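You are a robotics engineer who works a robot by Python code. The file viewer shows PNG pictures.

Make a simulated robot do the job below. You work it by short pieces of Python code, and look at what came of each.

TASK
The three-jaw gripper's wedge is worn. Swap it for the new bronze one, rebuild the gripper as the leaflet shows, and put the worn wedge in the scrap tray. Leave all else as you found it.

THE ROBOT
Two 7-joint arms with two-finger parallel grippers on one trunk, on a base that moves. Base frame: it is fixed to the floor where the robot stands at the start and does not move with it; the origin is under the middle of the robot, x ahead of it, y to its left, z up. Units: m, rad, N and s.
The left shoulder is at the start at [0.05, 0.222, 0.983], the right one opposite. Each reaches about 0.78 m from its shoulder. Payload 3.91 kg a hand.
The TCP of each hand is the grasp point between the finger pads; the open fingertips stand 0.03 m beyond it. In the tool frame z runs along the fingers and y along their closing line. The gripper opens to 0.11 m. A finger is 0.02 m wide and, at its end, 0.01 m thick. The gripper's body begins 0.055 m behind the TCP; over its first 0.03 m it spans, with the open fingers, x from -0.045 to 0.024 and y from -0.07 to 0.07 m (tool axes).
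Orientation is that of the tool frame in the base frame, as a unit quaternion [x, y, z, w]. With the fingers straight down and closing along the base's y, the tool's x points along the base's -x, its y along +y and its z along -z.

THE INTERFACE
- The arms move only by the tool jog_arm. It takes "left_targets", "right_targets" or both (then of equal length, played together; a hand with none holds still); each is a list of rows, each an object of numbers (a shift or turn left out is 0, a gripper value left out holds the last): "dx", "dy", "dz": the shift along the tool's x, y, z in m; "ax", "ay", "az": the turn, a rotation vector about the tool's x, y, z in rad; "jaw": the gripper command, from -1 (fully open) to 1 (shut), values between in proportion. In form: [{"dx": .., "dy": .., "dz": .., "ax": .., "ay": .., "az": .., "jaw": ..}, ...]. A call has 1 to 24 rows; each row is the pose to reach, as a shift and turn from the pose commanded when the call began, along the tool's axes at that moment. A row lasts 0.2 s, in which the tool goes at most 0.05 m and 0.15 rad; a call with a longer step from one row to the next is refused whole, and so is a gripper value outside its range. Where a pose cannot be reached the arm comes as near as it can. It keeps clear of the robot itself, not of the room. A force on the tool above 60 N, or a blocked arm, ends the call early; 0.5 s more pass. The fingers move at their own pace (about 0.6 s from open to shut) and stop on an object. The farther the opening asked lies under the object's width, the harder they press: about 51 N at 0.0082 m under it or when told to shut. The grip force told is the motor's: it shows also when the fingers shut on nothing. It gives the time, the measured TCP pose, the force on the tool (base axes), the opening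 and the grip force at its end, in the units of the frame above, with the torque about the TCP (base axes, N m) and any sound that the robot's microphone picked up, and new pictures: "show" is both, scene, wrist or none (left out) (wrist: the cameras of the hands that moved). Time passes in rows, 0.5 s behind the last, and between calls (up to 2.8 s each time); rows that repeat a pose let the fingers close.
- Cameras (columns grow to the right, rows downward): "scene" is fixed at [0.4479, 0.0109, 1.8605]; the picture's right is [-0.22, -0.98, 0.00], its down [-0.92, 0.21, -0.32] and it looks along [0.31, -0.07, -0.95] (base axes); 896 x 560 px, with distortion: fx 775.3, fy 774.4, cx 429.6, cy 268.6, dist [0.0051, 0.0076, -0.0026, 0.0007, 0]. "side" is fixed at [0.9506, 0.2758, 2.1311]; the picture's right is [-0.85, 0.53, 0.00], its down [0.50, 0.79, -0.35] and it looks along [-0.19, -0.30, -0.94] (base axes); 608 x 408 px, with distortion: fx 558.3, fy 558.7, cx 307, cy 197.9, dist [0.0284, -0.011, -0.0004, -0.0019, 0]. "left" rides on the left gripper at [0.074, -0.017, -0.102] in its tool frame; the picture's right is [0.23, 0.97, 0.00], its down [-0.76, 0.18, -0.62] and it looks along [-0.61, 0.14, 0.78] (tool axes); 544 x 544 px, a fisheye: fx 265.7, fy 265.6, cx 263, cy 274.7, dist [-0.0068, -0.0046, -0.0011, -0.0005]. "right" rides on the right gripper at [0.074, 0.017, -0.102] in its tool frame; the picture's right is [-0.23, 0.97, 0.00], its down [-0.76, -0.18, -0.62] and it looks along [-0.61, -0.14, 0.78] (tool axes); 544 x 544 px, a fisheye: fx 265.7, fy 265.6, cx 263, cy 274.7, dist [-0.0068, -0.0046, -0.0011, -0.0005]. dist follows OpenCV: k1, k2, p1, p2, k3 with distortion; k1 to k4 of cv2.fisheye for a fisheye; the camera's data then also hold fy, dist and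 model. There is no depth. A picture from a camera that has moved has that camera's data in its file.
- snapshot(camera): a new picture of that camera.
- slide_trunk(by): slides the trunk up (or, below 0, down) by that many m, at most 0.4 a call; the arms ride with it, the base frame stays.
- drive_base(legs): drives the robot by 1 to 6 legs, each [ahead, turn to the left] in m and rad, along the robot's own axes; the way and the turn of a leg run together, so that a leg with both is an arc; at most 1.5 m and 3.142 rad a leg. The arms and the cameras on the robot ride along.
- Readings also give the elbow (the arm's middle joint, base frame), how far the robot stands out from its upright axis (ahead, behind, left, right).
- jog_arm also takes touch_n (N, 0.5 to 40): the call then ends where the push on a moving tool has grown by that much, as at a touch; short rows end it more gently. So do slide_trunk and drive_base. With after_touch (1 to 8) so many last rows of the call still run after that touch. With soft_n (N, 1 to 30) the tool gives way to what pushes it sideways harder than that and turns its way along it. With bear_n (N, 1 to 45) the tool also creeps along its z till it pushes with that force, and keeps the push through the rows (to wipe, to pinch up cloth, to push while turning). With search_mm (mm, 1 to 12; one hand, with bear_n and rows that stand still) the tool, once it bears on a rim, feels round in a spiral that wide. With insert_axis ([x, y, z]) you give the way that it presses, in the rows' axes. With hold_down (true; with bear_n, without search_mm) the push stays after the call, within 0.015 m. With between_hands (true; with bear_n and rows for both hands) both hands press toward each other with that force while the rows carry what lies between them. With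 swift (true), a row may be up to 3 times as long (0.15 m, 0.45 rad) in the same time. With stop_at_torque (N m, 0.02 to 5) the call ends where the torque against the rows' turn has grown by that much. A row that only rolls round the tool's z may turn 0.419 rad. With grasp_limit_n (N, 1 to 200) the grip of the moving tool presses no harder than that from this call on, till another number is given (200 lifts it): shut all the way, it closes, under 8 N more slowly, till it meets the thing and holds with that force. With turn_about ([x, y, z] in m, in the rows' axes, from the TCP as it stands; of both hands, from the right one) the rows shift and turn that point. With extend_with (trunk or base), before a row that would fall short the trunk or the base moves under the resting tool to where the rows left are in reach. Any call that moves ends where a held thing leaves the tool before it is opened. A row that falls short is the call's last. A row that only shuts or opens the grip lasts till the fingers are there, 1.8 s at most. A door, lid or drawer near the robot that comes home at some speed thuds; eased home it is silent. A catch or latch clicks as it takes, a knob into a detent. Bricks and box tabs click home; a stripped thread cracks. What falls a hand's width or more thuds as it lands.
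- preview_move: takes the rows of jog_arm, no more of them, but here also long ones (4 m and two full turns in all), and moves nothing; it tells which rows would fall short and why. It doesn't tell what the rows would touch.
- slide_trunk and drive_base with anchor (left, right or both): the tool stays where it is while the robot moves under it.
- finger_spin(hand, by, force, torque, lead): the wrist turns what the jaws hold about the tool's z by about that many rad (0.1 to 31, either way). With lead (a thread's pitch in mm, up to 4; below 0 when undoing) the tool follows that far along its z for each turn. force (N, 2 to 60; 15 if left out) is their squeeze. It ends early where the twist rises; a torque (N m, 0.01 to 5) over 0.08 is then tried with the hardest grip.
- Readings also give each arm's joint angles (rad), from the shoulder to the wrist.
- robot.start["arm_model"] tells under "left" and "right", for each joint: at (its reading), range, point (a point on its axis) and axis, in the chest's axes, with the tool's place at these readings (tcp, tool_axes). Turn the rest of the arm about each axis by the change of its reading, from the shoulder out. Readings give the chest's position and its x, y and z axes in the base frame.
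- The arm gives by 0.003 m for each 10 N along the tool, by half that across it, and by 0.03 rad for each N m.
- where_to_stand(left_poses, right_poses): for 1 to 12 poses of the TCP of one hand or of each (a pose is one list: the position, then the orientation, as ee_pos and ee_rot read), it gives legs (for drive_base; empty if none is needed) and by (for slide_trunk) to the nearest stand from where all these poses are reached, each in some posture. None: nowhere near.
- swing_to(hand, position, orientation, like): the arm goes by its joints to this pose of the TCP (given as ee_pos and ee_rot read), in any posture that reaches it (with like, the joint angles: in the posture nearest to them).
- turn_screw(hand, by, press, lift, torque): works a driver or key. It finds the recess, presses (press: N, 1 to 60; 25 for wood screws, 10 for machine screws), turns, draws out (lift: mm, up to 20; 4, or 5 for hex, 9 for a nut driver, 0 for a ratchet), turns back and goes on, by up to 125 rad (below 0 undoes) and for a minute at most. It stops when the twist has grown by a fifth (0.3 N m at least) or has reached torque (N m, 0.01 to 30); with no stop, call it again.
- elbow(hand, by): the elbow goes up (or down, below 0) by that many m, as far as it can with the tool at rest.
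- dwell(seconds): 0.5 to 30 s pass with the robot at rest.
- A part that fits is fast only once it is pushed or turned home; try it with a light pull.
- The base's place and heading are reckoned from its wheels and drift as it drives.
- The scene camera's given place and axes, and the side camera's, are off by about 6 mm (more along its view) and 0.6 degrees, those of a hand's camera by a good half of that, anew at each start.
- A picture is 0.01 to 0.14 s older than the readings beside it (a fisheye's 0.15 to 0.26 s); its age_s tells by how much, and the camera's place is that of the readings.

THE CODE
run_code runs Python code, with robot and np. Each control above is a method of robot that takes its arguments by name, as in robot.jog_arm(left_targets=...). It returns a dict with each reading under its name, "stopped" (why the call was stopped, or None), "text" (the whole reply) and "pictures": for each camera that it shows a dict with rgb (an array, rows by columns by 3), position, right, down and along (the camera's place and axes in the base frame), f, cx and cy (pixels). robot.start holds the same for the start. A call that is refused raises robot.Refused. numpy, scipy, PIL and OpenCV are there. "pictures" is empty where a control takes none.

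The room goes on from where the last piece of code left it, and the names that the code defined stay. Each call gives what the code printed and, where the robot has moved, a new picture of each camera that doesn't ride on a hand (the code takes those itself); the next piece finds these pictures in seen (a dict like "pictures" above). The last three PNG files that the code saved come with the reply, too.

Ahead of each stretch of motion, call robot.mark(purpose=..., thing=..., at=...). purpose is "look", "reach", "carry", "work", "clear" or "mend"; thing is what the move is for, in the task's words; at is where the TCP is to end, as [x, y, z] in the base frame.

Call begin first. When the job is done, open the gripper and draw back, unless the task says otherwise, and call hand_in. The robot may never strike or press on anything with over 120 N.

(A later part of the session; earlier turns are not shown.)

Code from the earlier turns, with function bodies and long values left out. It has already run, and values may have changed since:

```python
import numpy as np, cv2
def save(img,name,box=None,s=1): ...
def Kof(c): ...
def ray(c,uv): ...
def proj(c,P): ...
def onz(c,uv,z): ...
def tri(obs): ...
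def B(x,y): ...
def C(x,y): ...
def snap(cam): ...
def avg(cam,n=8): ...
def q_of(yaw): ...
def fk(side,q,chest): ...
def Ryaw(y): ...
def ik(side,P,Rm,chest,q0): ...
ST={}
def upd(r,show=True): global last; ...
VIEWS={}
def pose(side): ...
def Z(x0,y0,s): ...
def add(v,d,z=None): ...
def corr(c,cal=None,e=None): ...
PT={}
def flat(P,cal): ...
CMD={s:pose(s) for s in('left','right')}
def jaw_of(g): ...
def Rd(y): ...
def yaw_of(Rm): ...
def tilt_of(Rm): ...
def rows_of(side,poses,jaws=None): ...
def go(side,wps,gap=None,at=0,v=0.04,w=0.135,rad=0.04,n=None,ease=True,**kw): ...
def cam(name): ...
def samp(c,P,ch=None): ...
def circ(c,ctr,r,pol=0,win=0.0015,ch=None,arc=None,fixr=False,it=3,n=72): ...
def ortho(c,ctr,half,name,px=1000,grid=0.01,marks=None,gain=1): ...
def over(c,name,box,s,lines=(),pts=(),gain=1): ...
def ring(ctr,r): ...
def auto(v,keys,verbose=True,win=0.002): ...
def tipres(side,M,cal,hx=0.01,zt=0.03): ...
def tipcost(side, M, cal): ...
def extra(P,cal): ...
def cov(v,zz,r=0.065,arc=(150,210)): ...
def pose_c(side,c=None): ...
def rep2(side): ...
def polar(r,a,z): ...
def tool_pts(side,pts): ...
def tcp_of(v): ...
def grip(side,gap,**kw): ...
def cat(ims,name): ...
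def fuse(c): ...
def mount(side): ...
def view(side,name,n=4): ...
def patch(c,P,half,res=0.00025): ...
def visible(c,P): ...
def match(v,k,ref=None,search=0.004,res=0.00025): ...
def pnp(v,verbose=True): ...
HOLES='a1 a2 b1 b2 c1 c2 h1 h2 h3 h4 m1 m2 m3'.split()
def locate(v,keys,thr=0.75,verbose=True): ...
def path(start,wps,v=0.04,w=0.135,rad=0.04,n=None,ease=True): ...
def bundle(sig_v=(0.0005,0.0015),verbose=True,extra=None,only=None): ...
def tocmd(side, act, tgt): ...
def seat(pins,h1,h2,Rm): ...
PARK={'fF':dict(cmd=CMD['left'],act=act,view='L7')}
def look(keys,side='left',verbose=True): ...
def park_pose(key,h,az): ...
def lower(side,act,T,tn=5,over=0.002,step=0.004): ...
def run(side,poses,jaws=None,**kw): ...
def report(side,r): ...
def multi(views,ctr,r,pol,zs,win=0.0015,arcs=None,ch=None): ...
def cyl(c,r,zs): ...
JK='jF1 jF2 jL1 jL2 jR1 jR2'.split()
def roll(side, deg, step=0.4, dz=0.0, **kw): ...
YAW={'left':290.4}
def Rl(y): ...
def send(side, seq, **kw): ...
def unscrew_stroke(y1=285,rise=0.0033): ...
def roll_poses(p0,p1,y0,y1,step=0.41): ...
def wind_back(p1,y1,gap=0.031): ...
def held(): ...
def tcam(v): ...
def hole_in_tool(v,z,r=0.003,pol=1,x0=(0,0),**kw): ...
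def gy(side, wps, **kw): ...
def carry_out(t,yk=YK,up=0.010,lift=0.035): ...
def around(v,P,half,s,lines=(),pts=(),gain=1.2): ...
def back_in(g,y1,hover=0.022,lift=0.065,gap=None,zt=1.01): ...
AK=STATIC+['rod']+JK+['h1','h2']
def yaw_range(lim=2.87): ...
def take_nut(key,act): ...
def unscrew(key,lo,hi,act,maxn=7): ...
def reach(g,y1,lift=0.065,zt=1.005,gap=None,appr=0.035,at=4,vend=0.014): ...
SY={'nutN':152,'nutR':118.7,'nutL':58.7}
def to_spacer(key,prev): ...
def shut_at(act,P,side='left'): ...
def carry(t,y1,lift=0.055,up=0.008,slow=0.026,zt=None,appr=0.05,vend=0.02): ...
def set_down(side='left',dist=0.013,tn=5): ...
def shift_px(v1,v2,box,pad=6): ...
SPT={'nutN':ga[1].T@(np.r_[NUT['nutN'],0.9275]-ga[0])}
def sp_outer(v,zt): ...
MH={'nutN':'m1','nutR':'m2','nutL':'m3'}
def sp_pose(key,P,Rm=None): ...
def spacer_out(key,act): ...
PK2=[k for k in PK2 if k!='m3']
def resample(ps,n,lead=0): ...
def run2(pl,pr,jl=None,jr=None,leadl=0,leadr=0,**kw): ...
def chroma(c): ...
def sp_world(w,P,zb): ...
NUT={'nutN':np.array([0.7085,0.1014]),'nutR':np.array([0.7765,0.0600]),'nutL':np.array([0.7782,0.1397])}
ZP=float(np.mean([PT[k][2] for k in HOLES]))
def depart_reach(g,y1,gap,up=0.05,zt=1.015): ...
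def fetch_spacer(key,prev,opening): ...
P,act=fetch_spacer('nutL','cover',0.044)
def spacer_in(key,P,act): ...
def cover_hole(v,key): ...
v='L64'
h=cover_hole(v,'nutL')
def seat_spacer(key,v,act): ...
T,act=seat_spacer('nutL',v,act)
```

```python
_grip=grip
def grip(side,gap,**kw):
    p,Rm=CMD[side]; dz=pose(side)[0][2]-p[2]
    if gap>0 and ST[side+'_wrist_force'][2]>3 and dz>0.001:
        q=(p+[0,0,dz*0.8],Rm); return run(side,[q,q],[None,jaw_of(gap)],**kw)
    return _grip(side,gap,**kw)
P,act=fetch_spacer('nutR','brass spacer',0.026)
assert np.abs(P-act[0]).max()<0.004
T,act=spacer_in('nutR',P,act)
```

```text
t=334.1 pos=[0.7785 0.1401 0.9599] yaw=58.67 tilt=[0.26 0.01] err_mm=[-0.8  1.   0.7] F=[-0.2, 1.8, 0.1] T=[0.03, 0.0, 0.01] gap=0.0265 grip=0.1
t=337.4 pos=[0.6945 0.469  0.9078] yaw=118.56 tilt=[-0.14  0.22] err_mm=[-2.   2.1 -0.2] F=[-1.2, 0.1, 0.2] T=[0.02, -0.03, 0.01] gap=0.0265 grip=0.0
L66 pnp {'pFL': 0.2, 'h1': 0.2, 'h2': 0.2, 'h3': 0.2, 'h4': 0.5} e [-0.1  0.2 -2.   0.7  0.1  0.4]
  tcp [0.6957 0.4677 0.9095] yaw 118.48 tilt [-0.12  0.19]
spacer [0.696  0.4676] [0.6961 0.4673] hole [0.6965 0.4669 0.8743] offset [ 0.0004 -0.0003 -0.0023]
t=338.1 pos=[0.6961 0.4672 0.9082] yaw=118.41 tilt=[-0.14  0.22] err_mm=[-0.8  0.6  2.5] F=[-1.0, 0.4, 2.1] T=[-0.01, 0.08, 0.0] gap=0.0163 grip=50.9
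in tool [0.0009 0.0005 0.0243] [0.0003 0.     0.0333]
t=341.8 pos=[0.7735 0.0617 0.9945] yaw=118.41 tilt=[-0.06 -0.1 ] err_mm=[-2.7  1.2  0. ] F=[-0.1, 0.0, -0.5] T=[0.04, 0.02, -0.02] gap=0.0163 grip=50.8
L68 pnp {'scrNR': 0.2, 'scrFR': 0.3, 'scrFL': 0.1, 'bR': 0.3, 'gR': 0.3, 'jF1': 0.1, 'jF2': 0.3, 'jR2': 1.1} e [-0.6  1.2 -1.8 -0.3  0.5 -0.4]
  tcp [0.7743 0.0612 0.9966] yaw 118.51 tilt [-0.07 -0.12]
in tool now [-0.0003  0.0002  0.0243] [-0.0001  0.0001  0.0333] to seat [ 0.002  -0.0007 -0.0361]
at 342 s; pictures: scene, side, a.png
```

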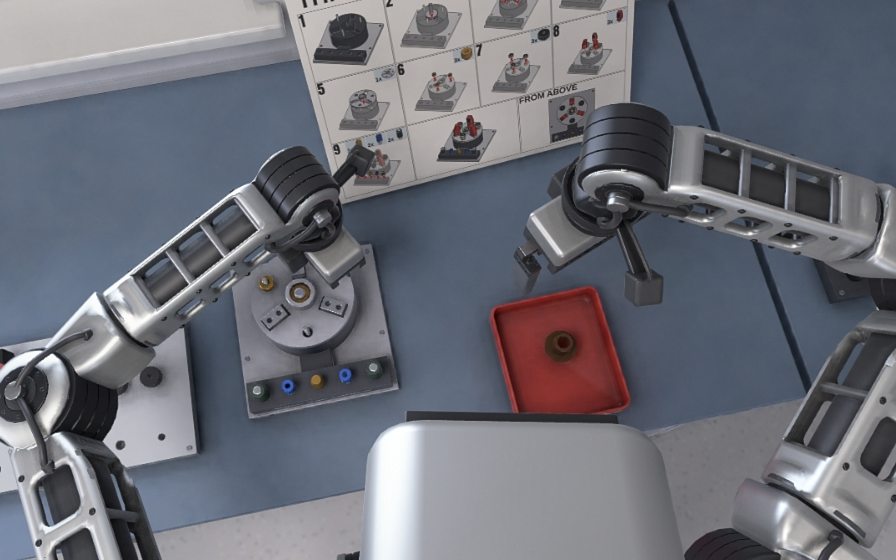

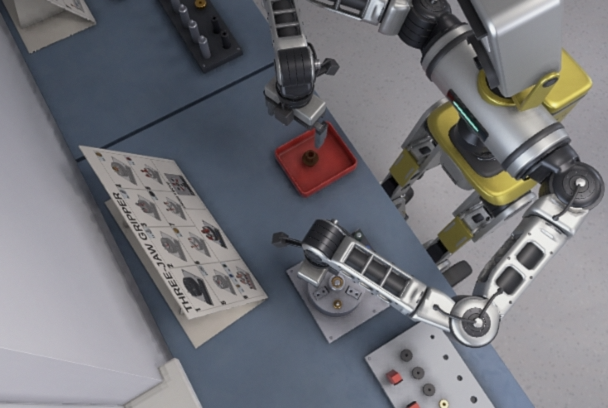

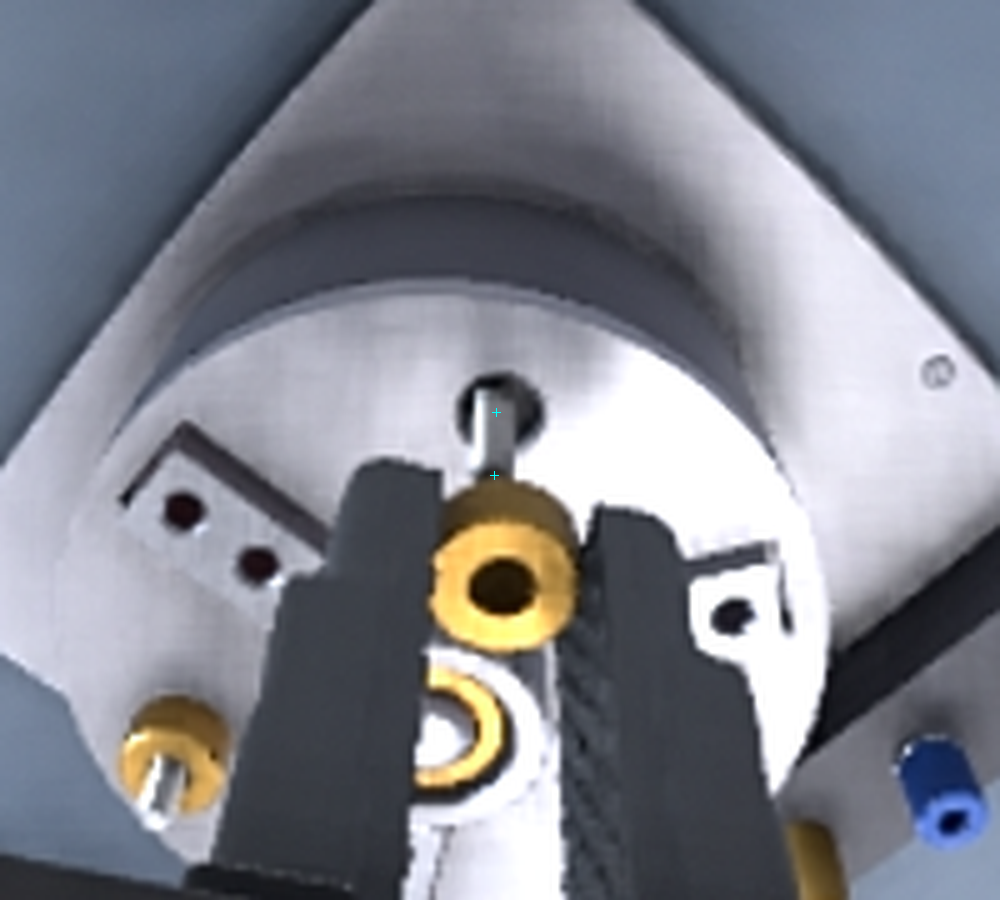

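```python
SPT['nutR'][0]=0.0001
T,act=seat_spacer('nutR','L68',act)
```

```text
hole minus stud [-0.5627 -0.0562] 0.006378263027769902
t=345.1 pos=[0.7759 0.0598 0.9602] yaw=118.41 tilt=[-0.06 -0.1 ] err_mm=[-2.3  0.4  0. ] F=[0.0, 1.2, 0.3] T=[0.04, -0.03, 0.0] gap=0.0163 grip=51.5
   > stopped in row 13 (left hand): the force on the tool changed by as much as was asked; the commanded pose now lies on the row's line, as far along as the tool got
L69 pnp {'scrNR': 0.2, 'scrFR': 0.5, 'scrFL': 0.2, 'gR': 0.0, 'jF1': 0.7, 'jF2': 0.1} e [ 0.1 -0.3  0.1  0.6  0.5 -0.9]
  tcp [0.7758 0.0605 0.9601] yaw 118.47 tilt [-0.05 -0.07]
to seat [ 0.0004 -0.0004  0.0004]
at 345 s; pictures: scene, side, b.png
```

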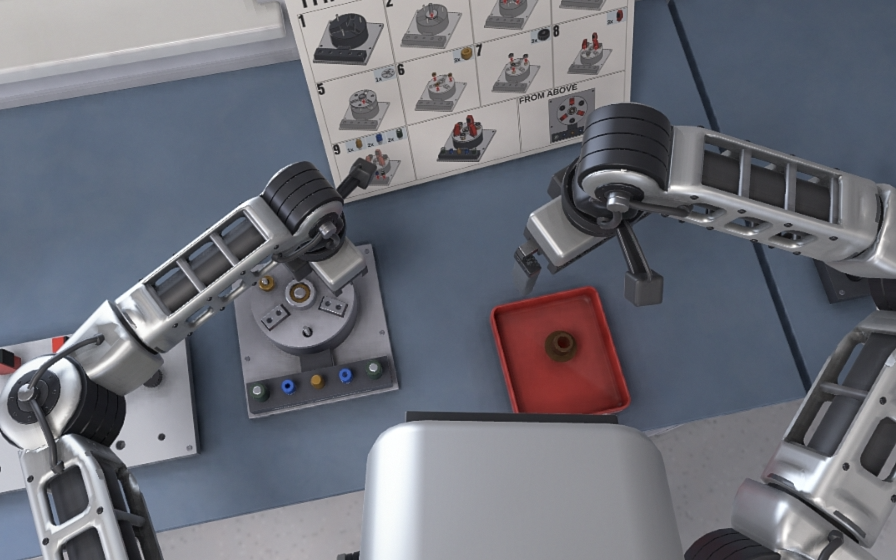

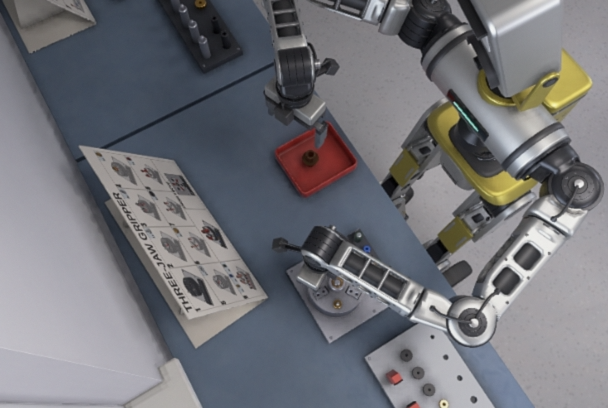

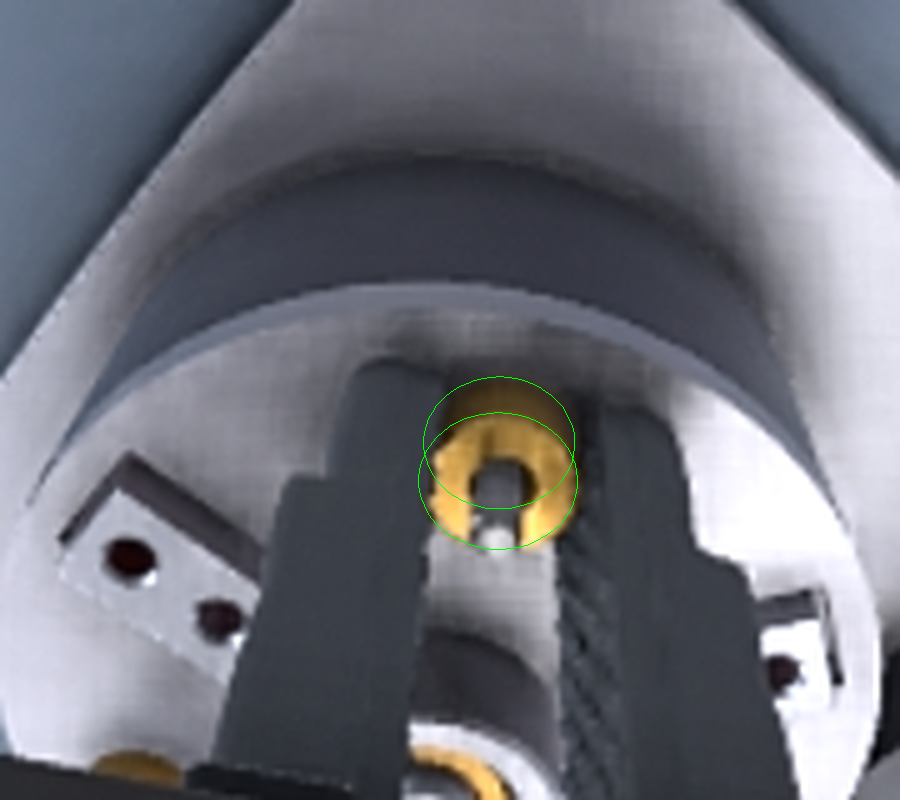

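```python
CMD['left']=(CMD['left'][0]+[-0.0014,0.0005,0.0005],CMD['left'][1])
P,act=fetch_spacer('nutN','brass spacer',0.026)
assert np.abs(P-act[0]).max()<0.004
T,act=spacer_in('nutN',P,act)
```

```text
t=345.6 pos=[0.7748 0.06   0.9607] yaw=118.98 tilt=[-0.06 -0.1 ] err_mm=[-2.   0.1  0. ] F=[1.0, -0.6, -0.5] T=[-0.01, -0.02, 0.0] gap=0.0261 grip=0.0
t=348.9 pos=[0.6963 0.4277 0.9087] yaw=151.87 tilt=[-0.14 -0.08] err_mm=[0.5 0.7 0.7] F=[-0.4, -1.2, 0.9] T=[-0.01, 0.0, 0.02] gap=0.0261 grip=0.2
L70 pnp {'pNR': 0.3, 'pFL': 0.1, 'h1': 0.1, 'h2': 0.2} e [ 0.5 -0.4  0.   0.3  1.2 -0.4]
  tcp [0.696  0.4264 0.9083] yaw 151.92 tilt [-0.14 -0.15]
spacer [0.6946 0.4265] [0.6947 0.4262] hole [0.6958 0.427  0.8745] offset [-0.0014 -0.     -0.001 ]
t=349.6 pos=[0.6947 0.4257 0.9073] yaw=151.87 tilt=[ 0. -0.] err_mm=[ 0.3 -1.2  0.4] F=[0.1, 0.0, 3.9] T=[0.04, -0.01, 0.01] gap=0.0164 grip=51.4
in tool [-0.001   0.0004  0.0243] [-0.0011  0.      0.0333]
t=353.0 pos=[0.7081 0.1011 0.9927] yaw=151.87 tilt=[-0.14 -0.08] err_mm=[-1.3  0.2 -1.8] F=[-0.5, 0.0, 0.2] T=[-0.01, -0.01, 0.01] gap=0.0164 grip=51.1
L72 pnp {'scrNR': 0.2, 'scrNL': 0.2, 'scrFR': 0.4, 'scrFL': 0.0, 'bR': 0.2, 'gR': 0.3, 'pFR': 0.0, 'rod': 0.5, 'jF1': 0.1, 'jF2': 0.3, 'jL1': 0.3, 'jL2': 0.3} e [-0.3 -0.4 -0.5 -0.6 -0.2 -0.6]
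  tcp [0.7099 0.1008 0.9927] yaw 151.93 tilt [-0.11 -0.12]
in tool now [-0.0016  0.0001  0.0243] [-0.0014  0.0002  0.0333] to seat [-0.0005  0.0001 -0.0322]
at 353 s; pictures: scene, side, a.png
```

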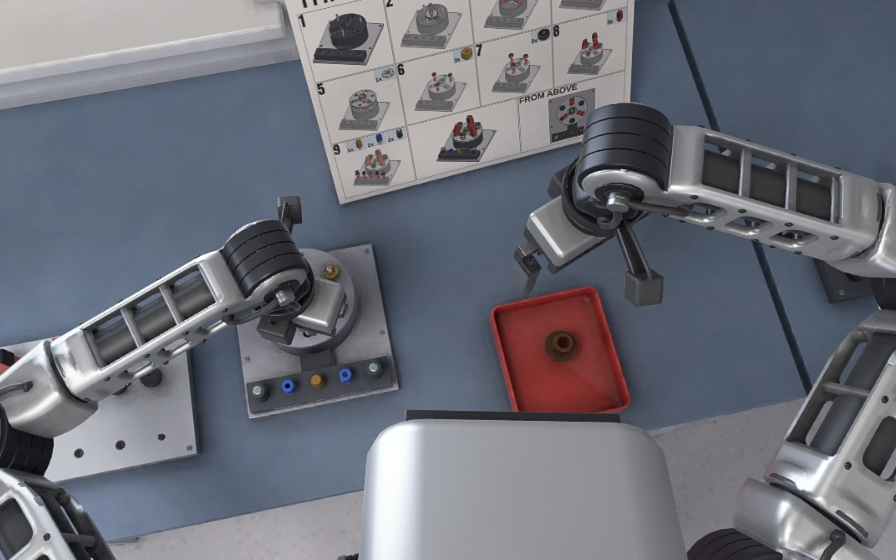

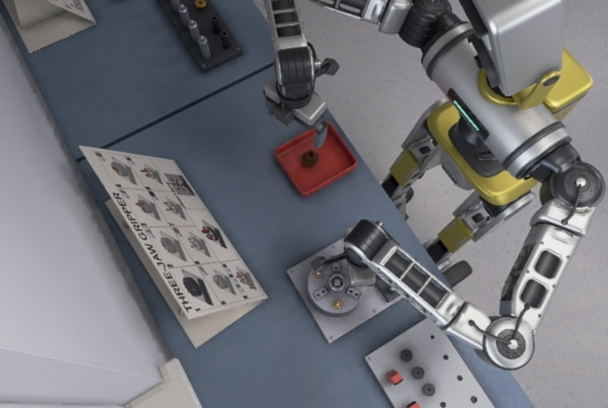

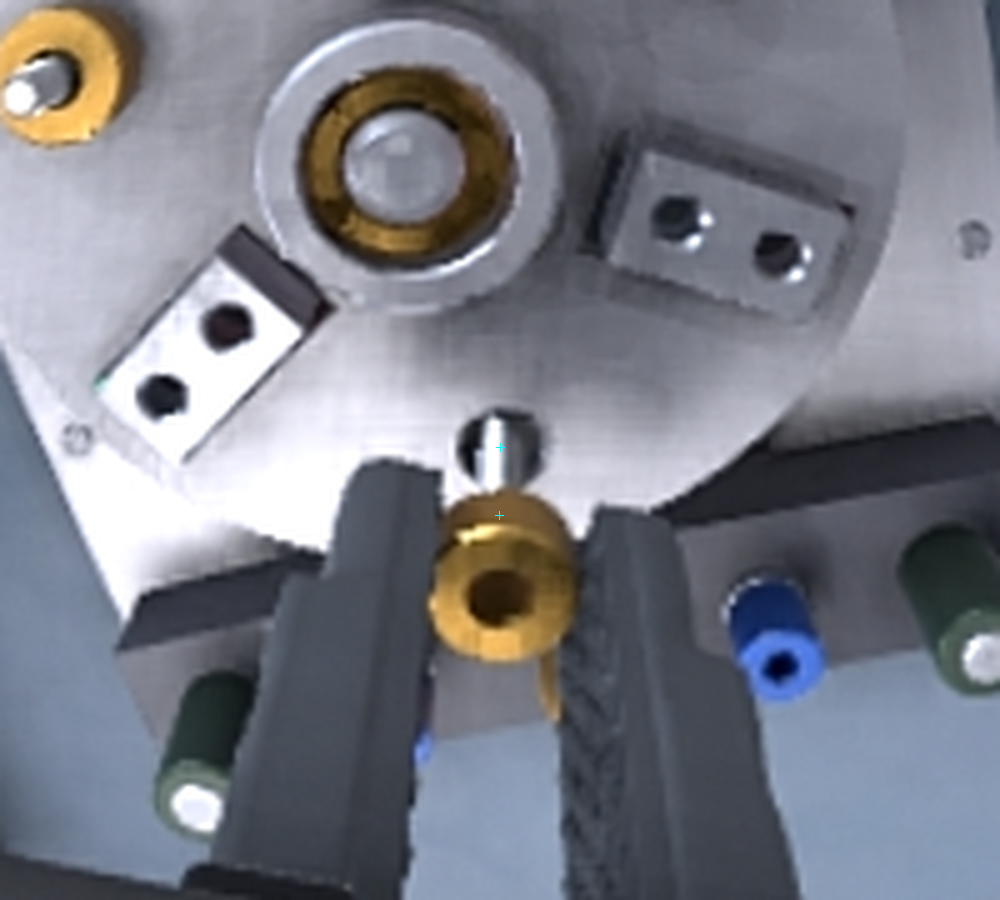

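```python
SPT['nutN'][0]=-0.0011
T,act=seat_spacer('nutN','L72',act)
```

```text
hole minus stud [0.0281 0.2926] 0.00606874613839274
t=355.7 pos=[0.7067 0.1024 0.9596] yaw=151.87 tilt=[ 0. -0.] err_mm=[-2.3  1.3  1.3] F=[-0.1, -0.1, 5.0] T=[0.06, -0.04, -0.02] gap=0.0164 grip=50.8
L73 pnp {'scrNR': 0.3, 'scrFR': 0.1, 'scrFL': 0.1, 'bR': 0.1, 'gR': 0.4, 'pFR': 0.1, 'rod': 0.6, 'jF1': 0.2, 'jF2': 0.4, 'jL1': 0.4, 'jL2': 0.5} e [-0.2 -0.9 -0.2 -0.3  1.   0.9]
  tcp [0.7082 0.1014 0.9596] yaw 151.90 tilt [-0.02 -0.11]
to seat [ 0.0013 -0.0004  0.0009]
at 356 s; pictures: scene, side, b.png
```

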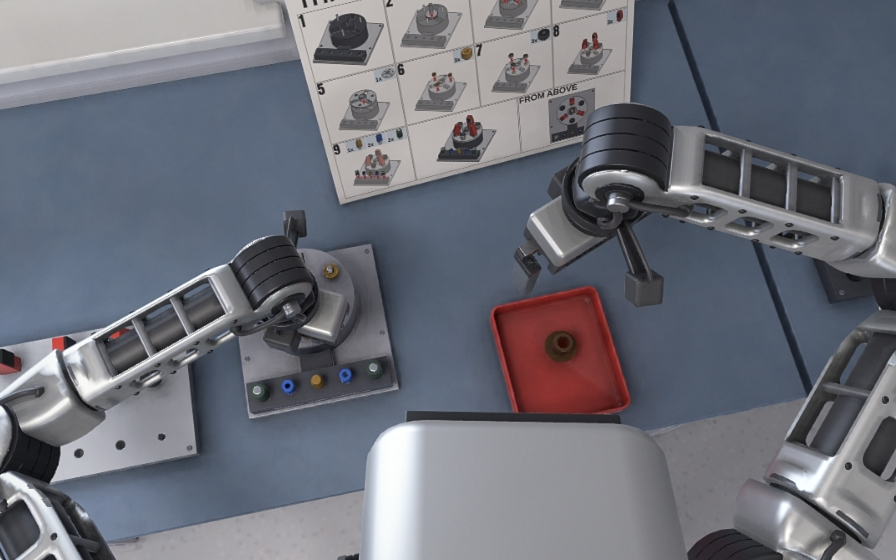

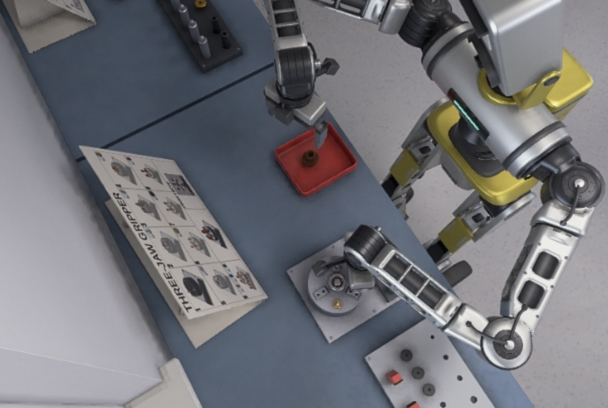

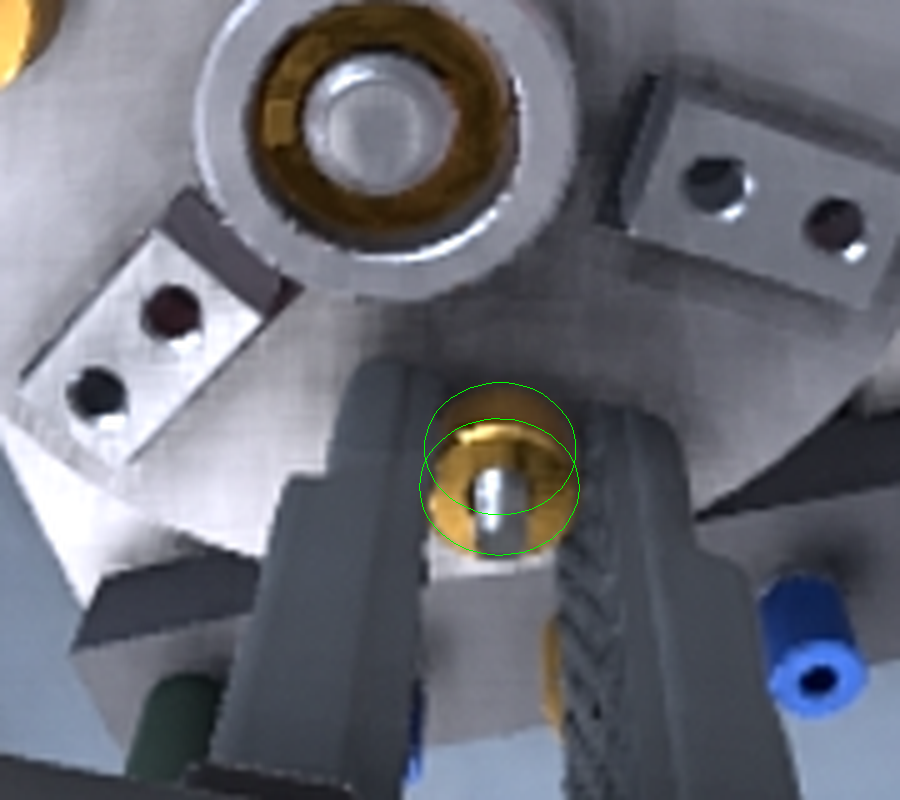

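```python
ZN=0.8908
def nut_world(v,P,z,r=0.0123):
    c=cam(v); d=np.degrees(np.arctan2(*(np.array(c['position'][:2])-P[:2])[::-1]))
    a=circ(c,np.r_[P[:2],z],r,1,win=0.002,arc=(d+115,d+245),fixr=True)[0]
    b=circ(c,np.r_[P[:2],z],0.0031,0,win=0.0015)
    return a,b
NPW={}
for k in NUT:
    o=[circ(cam(w),np.r_[PARK[k]['act'][0][:2],ZN],0.0123,1,win=0.002) for w in('L37','L38','S6','D6')]
    print(k,[np.round(np.r_[x[0][:2],x[1]]*1000,1).tolist() for x in o],tcp_of(PARK[k]['view'])[0])
    NPW[k]=np.mean([o[0][0][:2],o[1][0][:2],tcp_of(PARK[k]['view'])[0][:2]],0)
def fetch_nut(key,prev,opening,yaw):
    robot.mark(purpose='clear',thing=prev,at=(CMD['left'][0]+[0,0,0.05]).tolist())
    if opening: grip('left',opening)
    g=np.r_[NPW[key],ZN+0.0225]
    robot.mark(purpose='reach',thing='thumb nut on the parts plate',at=g.tolist())
    depart_reach(g,yaw,0.034)
    v,act=look(PK2); a,b=nut_world(v,NPW[key],ZN); P=np.r_[a[:2],ZN+0.0212]
    print('nut',a,b,'expected',NPW[key],'offset',P-act[0])
    over(cam(v),'a.png',(160,140,340,300),5,lines=cyl(P,0.0125,(ZN,)),gain=1.5)
    save(VIEWS[v]['rgb'],'b.png',(0,0,544,340),2.5)
    return P,act
P,act=fetch_nut('nutR','brass spacer',0.026,222)
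```

```text
nutN [[704.7, 346.6, 12.3], [704.7, 346.7, 12.3], [704.5, 346.5, 12.8], [705.9, 346.9, 13.3]] [0.7057 0.3465 0.912 ]
nutR [[705.1, 304.3, 12.2], [705.2, 304.4, 12.3], [704.4, 303.3, 13.3], [706.2, 304.3, 13.5]] [0.7045 0.3055 0.9123]
nutL [[705.6, 386.4, 12.6], [705.4, 386.4, 12.5], [705.1, 386.2, 12.8], [706.3, 386.2, 13.2]] [0.7055 0.387  0.9106]
t=356.4 pos=[0.7067 0.1024 0.9596] yaw=151.87 tilt=[ 0. -0.] err_mm=[-2.3  1.3  0.3] F=[0.2, 0.9, 2.4] T=[0.01, 0.0, -0.04] gap=0.0252 grip=0.1
t=359.7 pos=[0.7032 0.3054 0.9124] yaw=-138.42 tilt=[-0.03 -0.25] err_mm=[-1.7  0.7 -0.9] F=[0.4, -0.6, 0.1] T=[-0.01, -0.01, 0.01] gap=0.0346 grip=0.0
L74 pnp {'scrFL': 0.4, 'pFR': 0.6, 'h2': 0.0, 'h3': 0.2, 'h4': 0.4} e [-0.1 -0.4 -0.7  0.8 -0.6  0.1]
  tcp [0.704  0.3065 0.9126] yaw -138.41 tilt [ 0.08 -0.14]
nut [0.7054 0.3046 0.8908] (array([0.7052, 0.3044, 0.8908]), np.float64(0.002604221809683386), np.float64(0.33388424065812383)) expected [0.7049 0.3047] offset [ 0.0014 -0.0019 -0.0006]
at 360 s; pictures: scene, side, a.png, b.png
```

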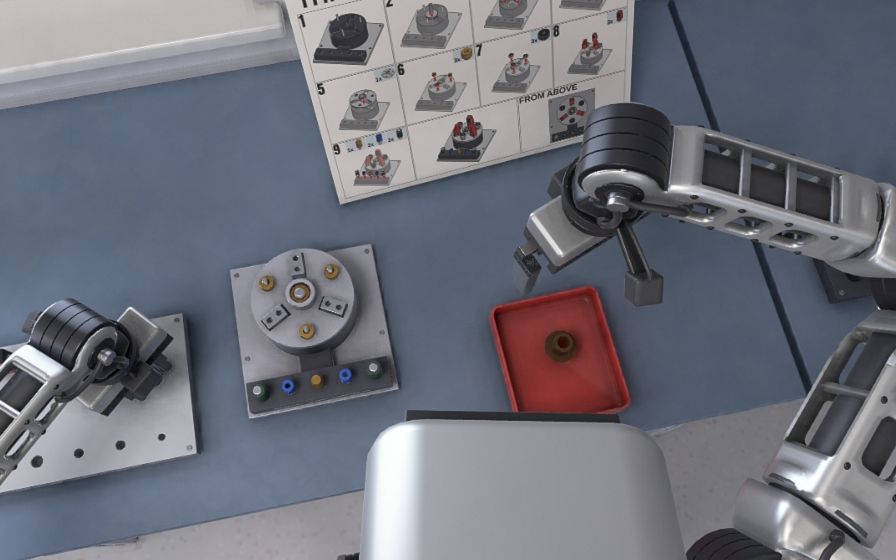

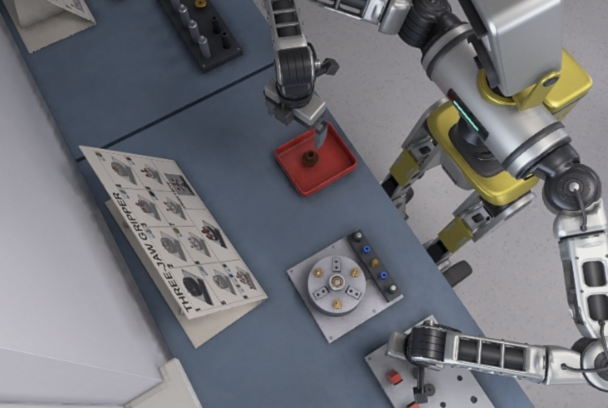

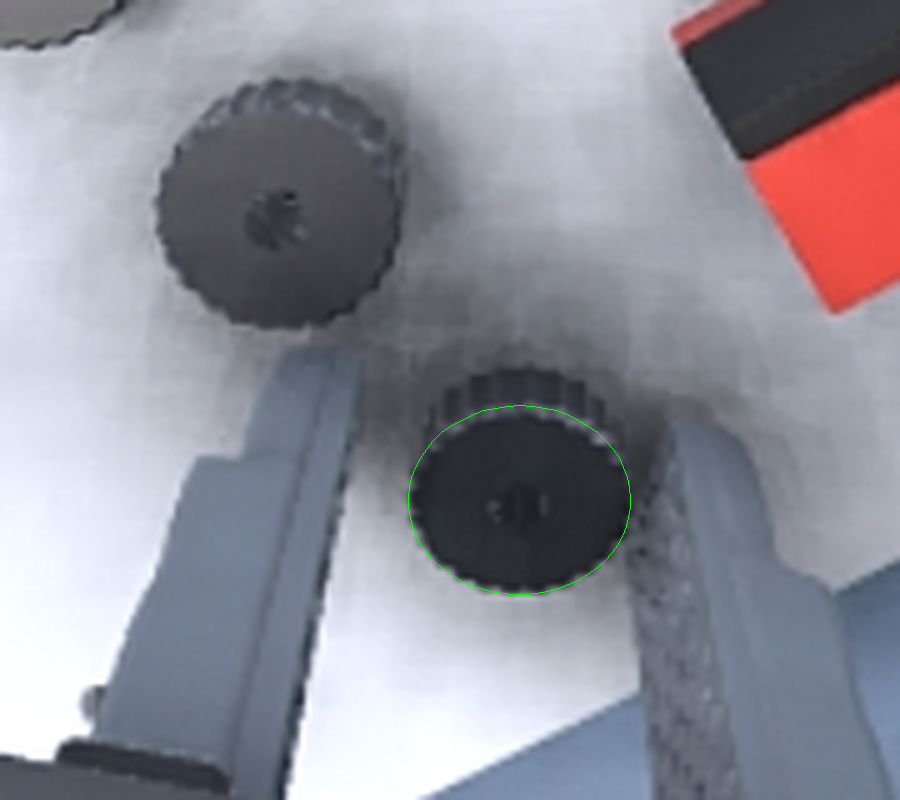

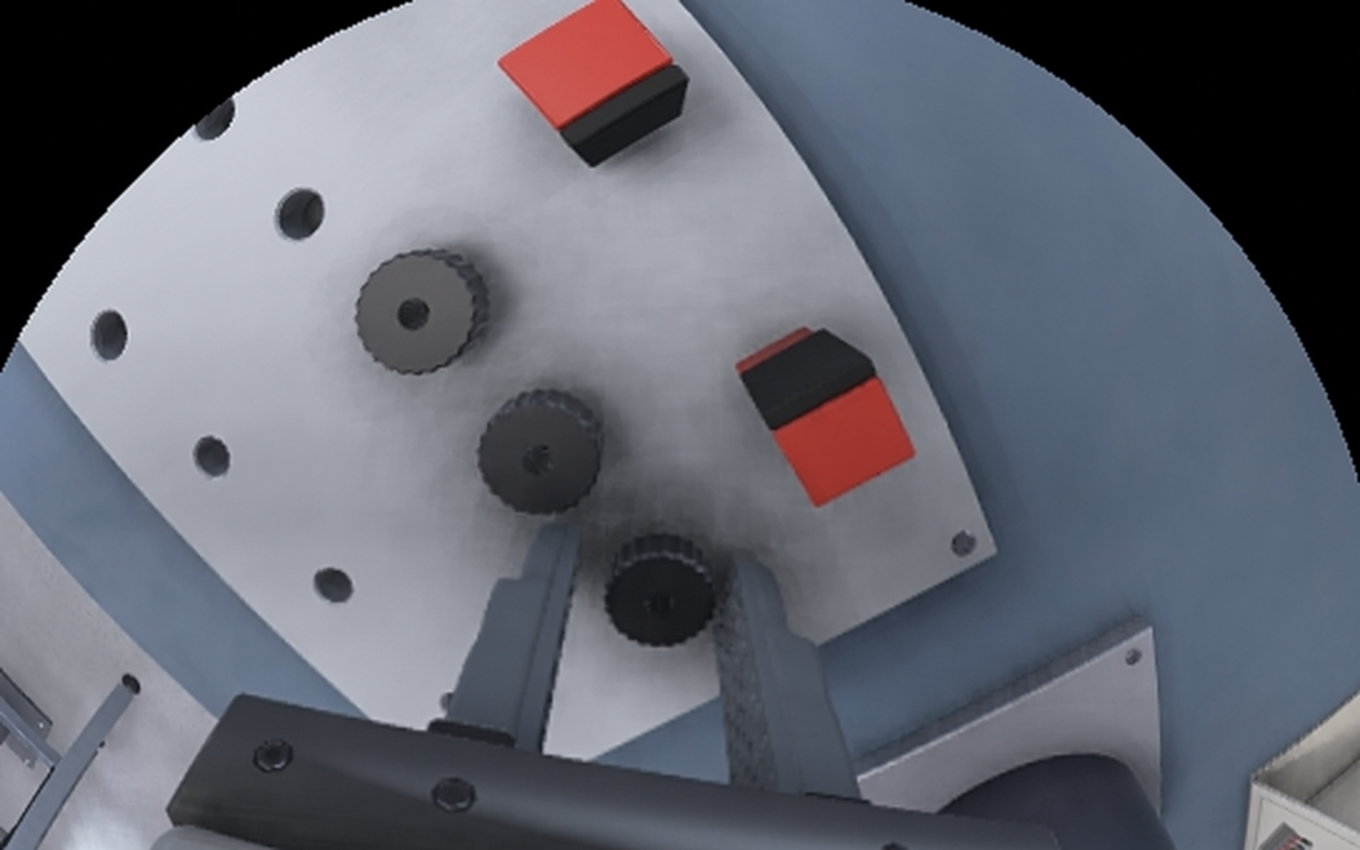

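```python
PK2=PK2+['m1','m2','m3']
HI={'nutR':278,'nutN':269,'nutL':284}; NT={}
def nut_tool(v,zt):
    return circ(tcam(v),[0,0,zt],0.0123,1,win=0.002,arc=(130,230),fixr=True)[0]
def nut_over(key,P,act):
    shut_at(act,P)
    assert abs(ST['left_finger_gap']-0.0243)<0.002
    v,act=look(PK2); zt=act[0][2]-ZN
    o=nut_tool(v,zt); NT[key]=np.array([o[0],0,zt]); print('in tool',o)
    y=HI[key]; t=np.r_[NUT[key],0.9565]-Rd(y)@NT[key]
    robot.mark(purpose='carry',thing='thumb nut, onto its stud',at=t.tolist())
    p=CMD['left'][0]; y0=YAW['left']; f=lambda s:y0+(y-y0)*s
    gy('left',[(p+[0,0,0.02],y0),(p+[0,0,0.08],f(0.2)),(np.r_[(p[:2]+t[:2])/2,1.025],f(0.65)),(t+[0,0,0.052],y),(t+[0,0,0.015],y)],v=[0.02,0.03,0.045,0.045,0.03,0.012],w=0.147,rad=[0.004,0.035,0.06,0.018])
    v,act=look(AK); o=nut_tool(v,zt); print('in tool now',o,'to thread start',t-act[0],ST['left_joint angles'])
    over(cam(v),'a.png',(140,100,380,300),5,pts=[np.r_[NUT[key],0.948],np.r_[NUT[key],0.9362]]+[PT[k] for k in JK],lines=[ring(act[0]+act[1]@NT[key],0.0123)],gain=1.4)
    return (t,Rd(y)),act
T,act=nut_over('nutR',P,act)
```

```text
t=360.3 pos=[0.7055 0.3044 0.912 ] yaw=-137.91 tilt=[ 0.12 -0.32] err_mm=[-0.8  1.6 -0.7] F=[0.3, 0.4, 0.3] T=[0.0, 0.04, 0.01] gap=0.024 grip=50.7
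L75 pnp {'scrFL': 0.5, 'pFR': 0.4, 'h2': 0.2, 'h3': 0.7, 'h4': 0.3, 'm1': 0.4} e [-0.6  0.   0.1  0.5 -1.1 -0.7]
  tcp [0.7049 0.3044 0.9119] yaw -137.94 tilt [ 0.07 -0.27]
in tool [ 0.0005 -0.0001  0.0211]
t=363.4 pos=[0.7758 0.0604 0.991 ] yaw=-82.46 tilt=[-0.23 -0.26] err_mm=[-0.8  0.9 -1.6] F=[0.7, 0.2, 0.5] T=[0.01, 0.01, -0.01] gap=0.024 grip=50.9
L76 pnp {'scrNR': 0.4, 'scrNL': 0.2, 'scrFL': 0.1, 'bL': 0.3, 'bR': 0.1, 'gR': 0.2, 'rod': 0.5, 'jF1': 0.6, 'jF2': 0.1, 'jL1': 0.6, 'jL2': 0.4} e [-0.2  0.1  1.2  0.6  1.2 -0.6]
  tcp [0.7765 0.0598 0.9907] yaw -82.41 tilt [-0.13 -0.19]
in tool now [ 0.0005 -0.      0.0211] to thread start [ 0.0001 -0.0003 -0.0131] [1.379, 0.347, -1.356, 1.487, -1.759, 1.698, 2.803]
at 363 s; pictures: scene, side, a.png
```

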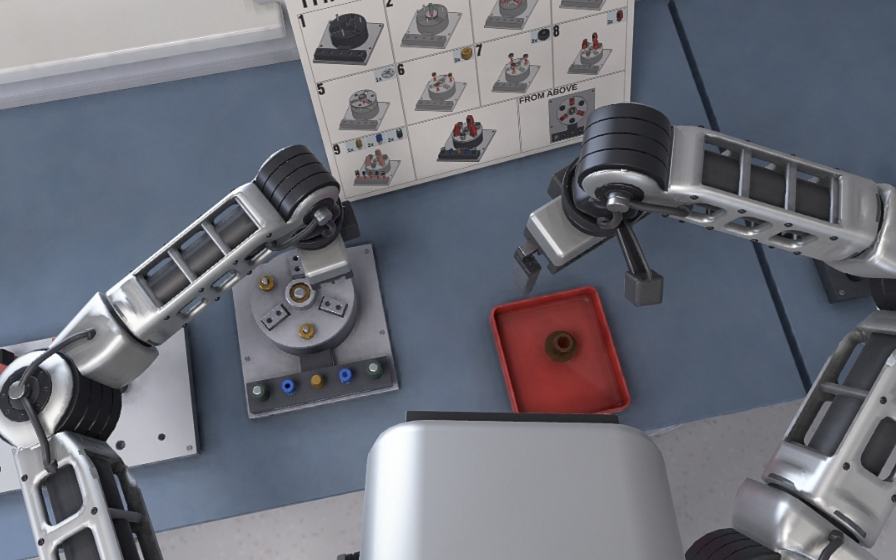

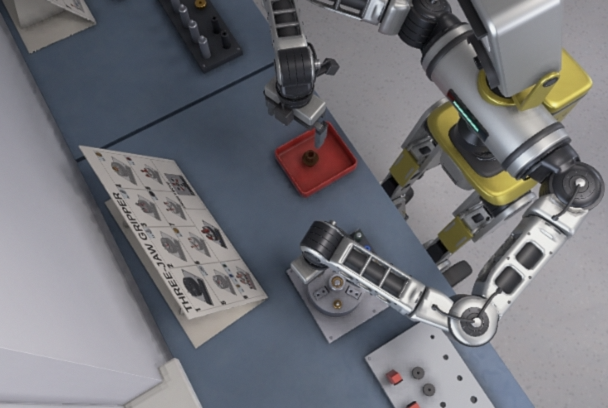

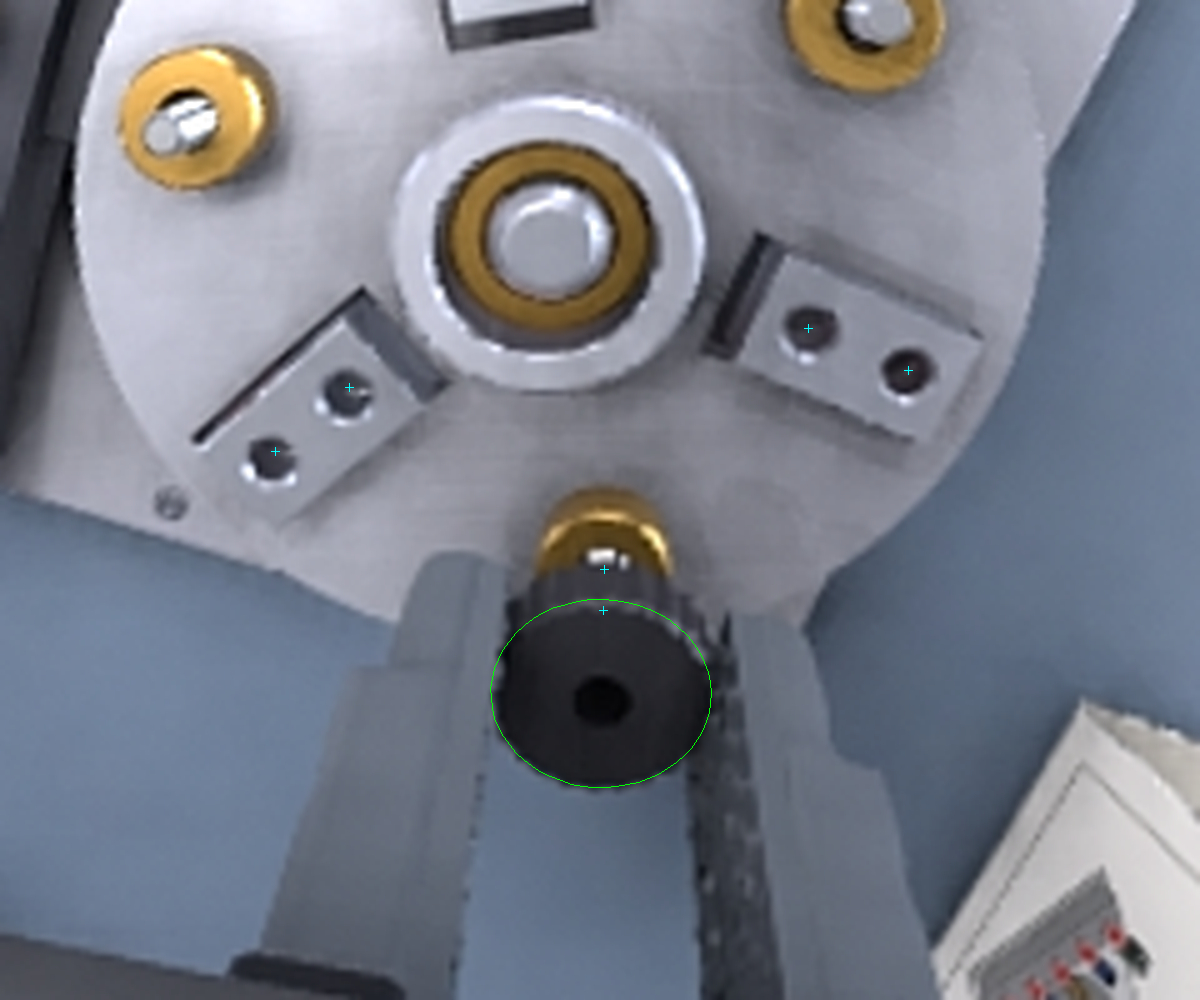

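```python
robot.mark(purpose='carry',thing='thumb nut, onto its stud',at=T[0].tolist())
r=lower('left',act,T,tn=5,over=0.004,step=0.003)
print(r['stopped'],CMD['left'][0],pose('left')[0])
v,act=look(AK); print(act[0], 'nut top',act[0]+act[1]@NT['nutR'], ST['left_wrist_force'],ST['left_wrist_torque'])
save(VIEWS[v]['rgb'],'a.png',(60,40,460,340),3)
```

```text
t=365.5 pos=[0.7774 0.0595 0.9775] yaw=-81.56 tilt=[0.15 0.17] err_mm=[0.7 0.4 0. ] F=[3.7, -1.6, 0.4] T=[0.05, 0.1, 0.0] gap=0.024 grip=50.6
   > stopped in row 7 (left hand): the force on the tool changed by as much as was asked; the commanded pose now lies on the row's line, as far along as the tool got
stopped in row 7 (left hand): the force on the tool changed by as much as was asked; the commanded pose now lies on the row's line, as far along as the tool got [0.7767 0.0591 0.9775] [0.7774 0.0595 0.9775]
L77 pnp {'scrNR': 0.6, 'scrNL': 0.1, 'scrFL': 0.2, 'bL': 0.4, 'bR': 0.2, 'gR': 0.1, 'rod': 0.4, 'jF1': 0.6, 'jF2': 0.2, 'jL1': 0.5, 'jL2': 0.4} e [-0.3 -0.2  0.4  1.   0.6  0.2]
  tcp [0.7766 0.0595 0.9775] yaw -81.60 tilt [0.23 0.22]
[0.7766 0.0595 0.9775] nut top [0.7766 0.0601 0.9563] [3.7, -1.6, 0.4] [0.05, 0.1, 0.0]
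at 365 s; pictures: scene, side, a.png
```

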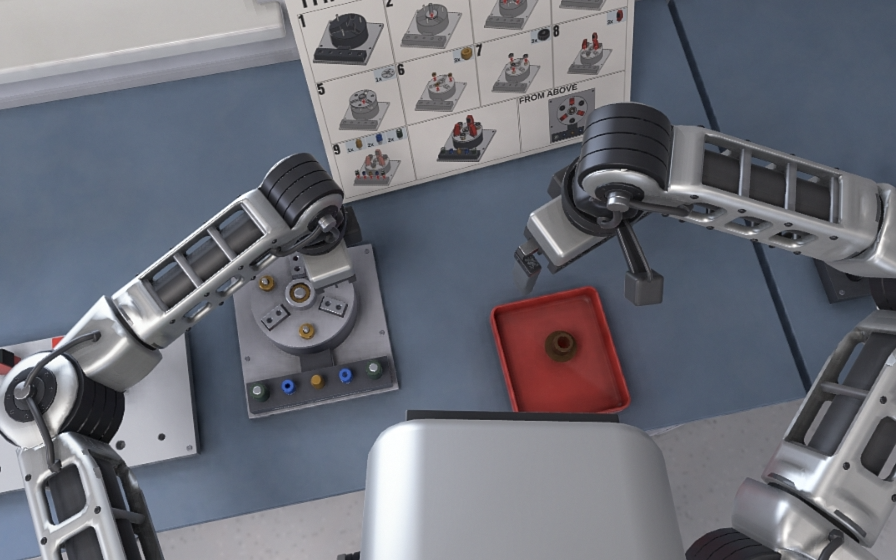

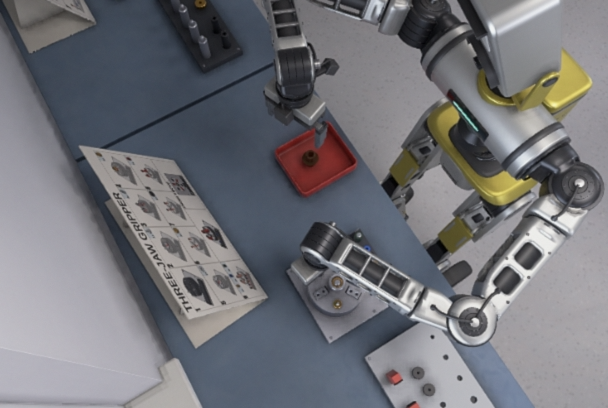

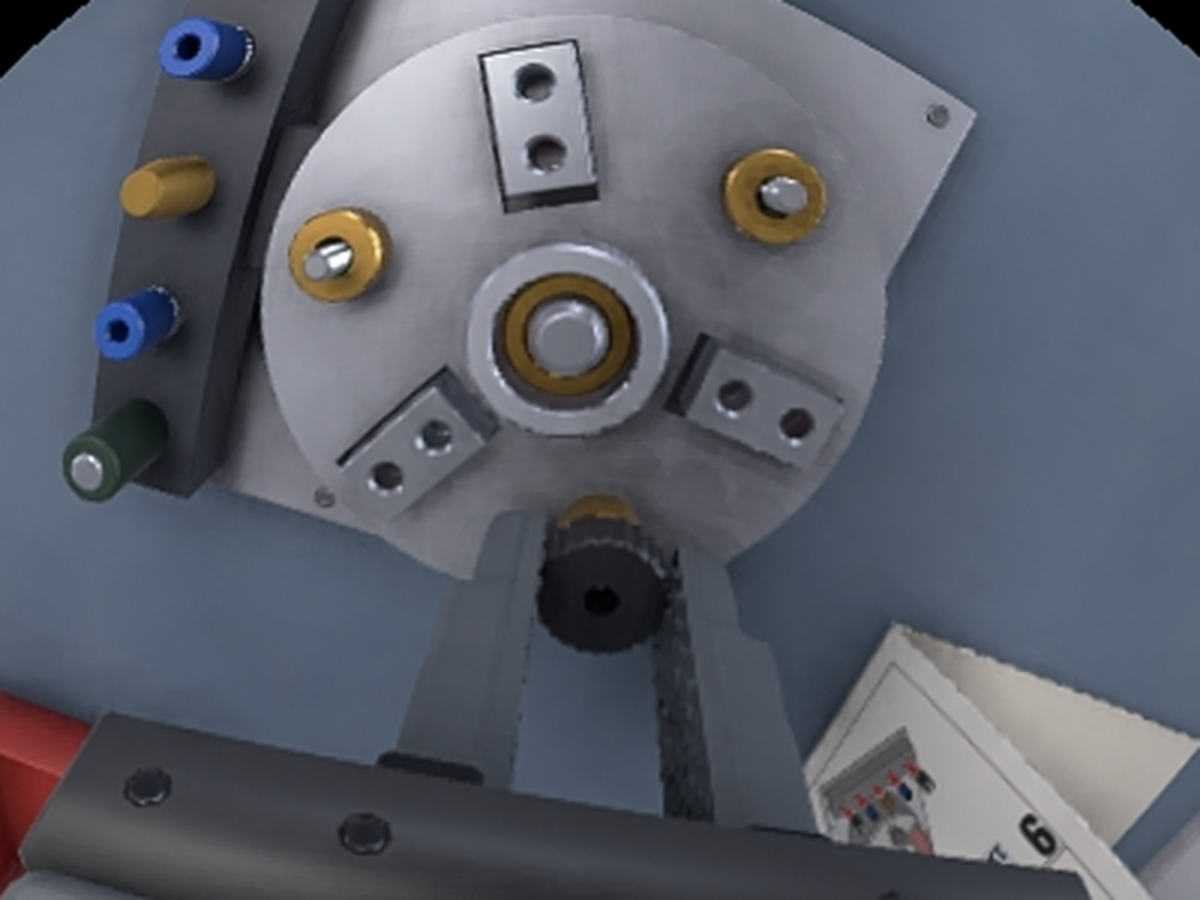

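```python
print(yaw_range())
robot.mark(purpose='work',thing='thumb nut: screw it down on its stud',at=[0.7766,0.0595,0.9735])
p=CMD['left'][0]; p0=p+[0.0005,-0.0002,-0.0016]; p1=p0+[0,0,-0.0012]
ps=roll_poses(p0,p1,YAW['left'],-46)
seq=[(p+(p0-p)*0.6,np.radians(-4),None)]+[(q,a,None) for q,a in ps]
r=send('left',seq,stop_at_torque=0.5)
print(YAW,ST['left_joint angles'])
v,act=look(AK); print('nut top',act[0]+act[1]@NT['nutR'],CMD['left'][0])
save(VIEWS[v]['rgb'],'a.png',(60,40,460,340),3)
```

```text
(np.float64(-48.12757698846457), np.float64(280.75019741662794))
t=369.1 pos=[0.7768 0.0601 0.9775] yaw=-45.28 tilt=[ 0.11 -0.04] err_mm=[-0.4  1.2  2.8] F=[2.9, 0.9, 2.5] T=[0.01, 0.0, 0.05] gap=0.024 grip=50.6
{'left': np.float64(-46.0), 'right': 20} [1.494, 0.36, -1.564, 1.484, -1.642, 1.543, -2.813]
L78 pnp {'jF1': 1.5, 'jF2': 1.3, 'jR1': 0.5, 'jR2': 1.3} e [  0.3  -0.4  -0.    0.9   1.9 -28.3]
  tcp [0.777  0.0605 0.9772] yaw -43.91 tilt [-0.47 -0.75]
nut top [0.7764 0.0606 0.9561] [0.7772 0.0589 0.9747]
at 369 s; pictures: scene, side, a.png
```

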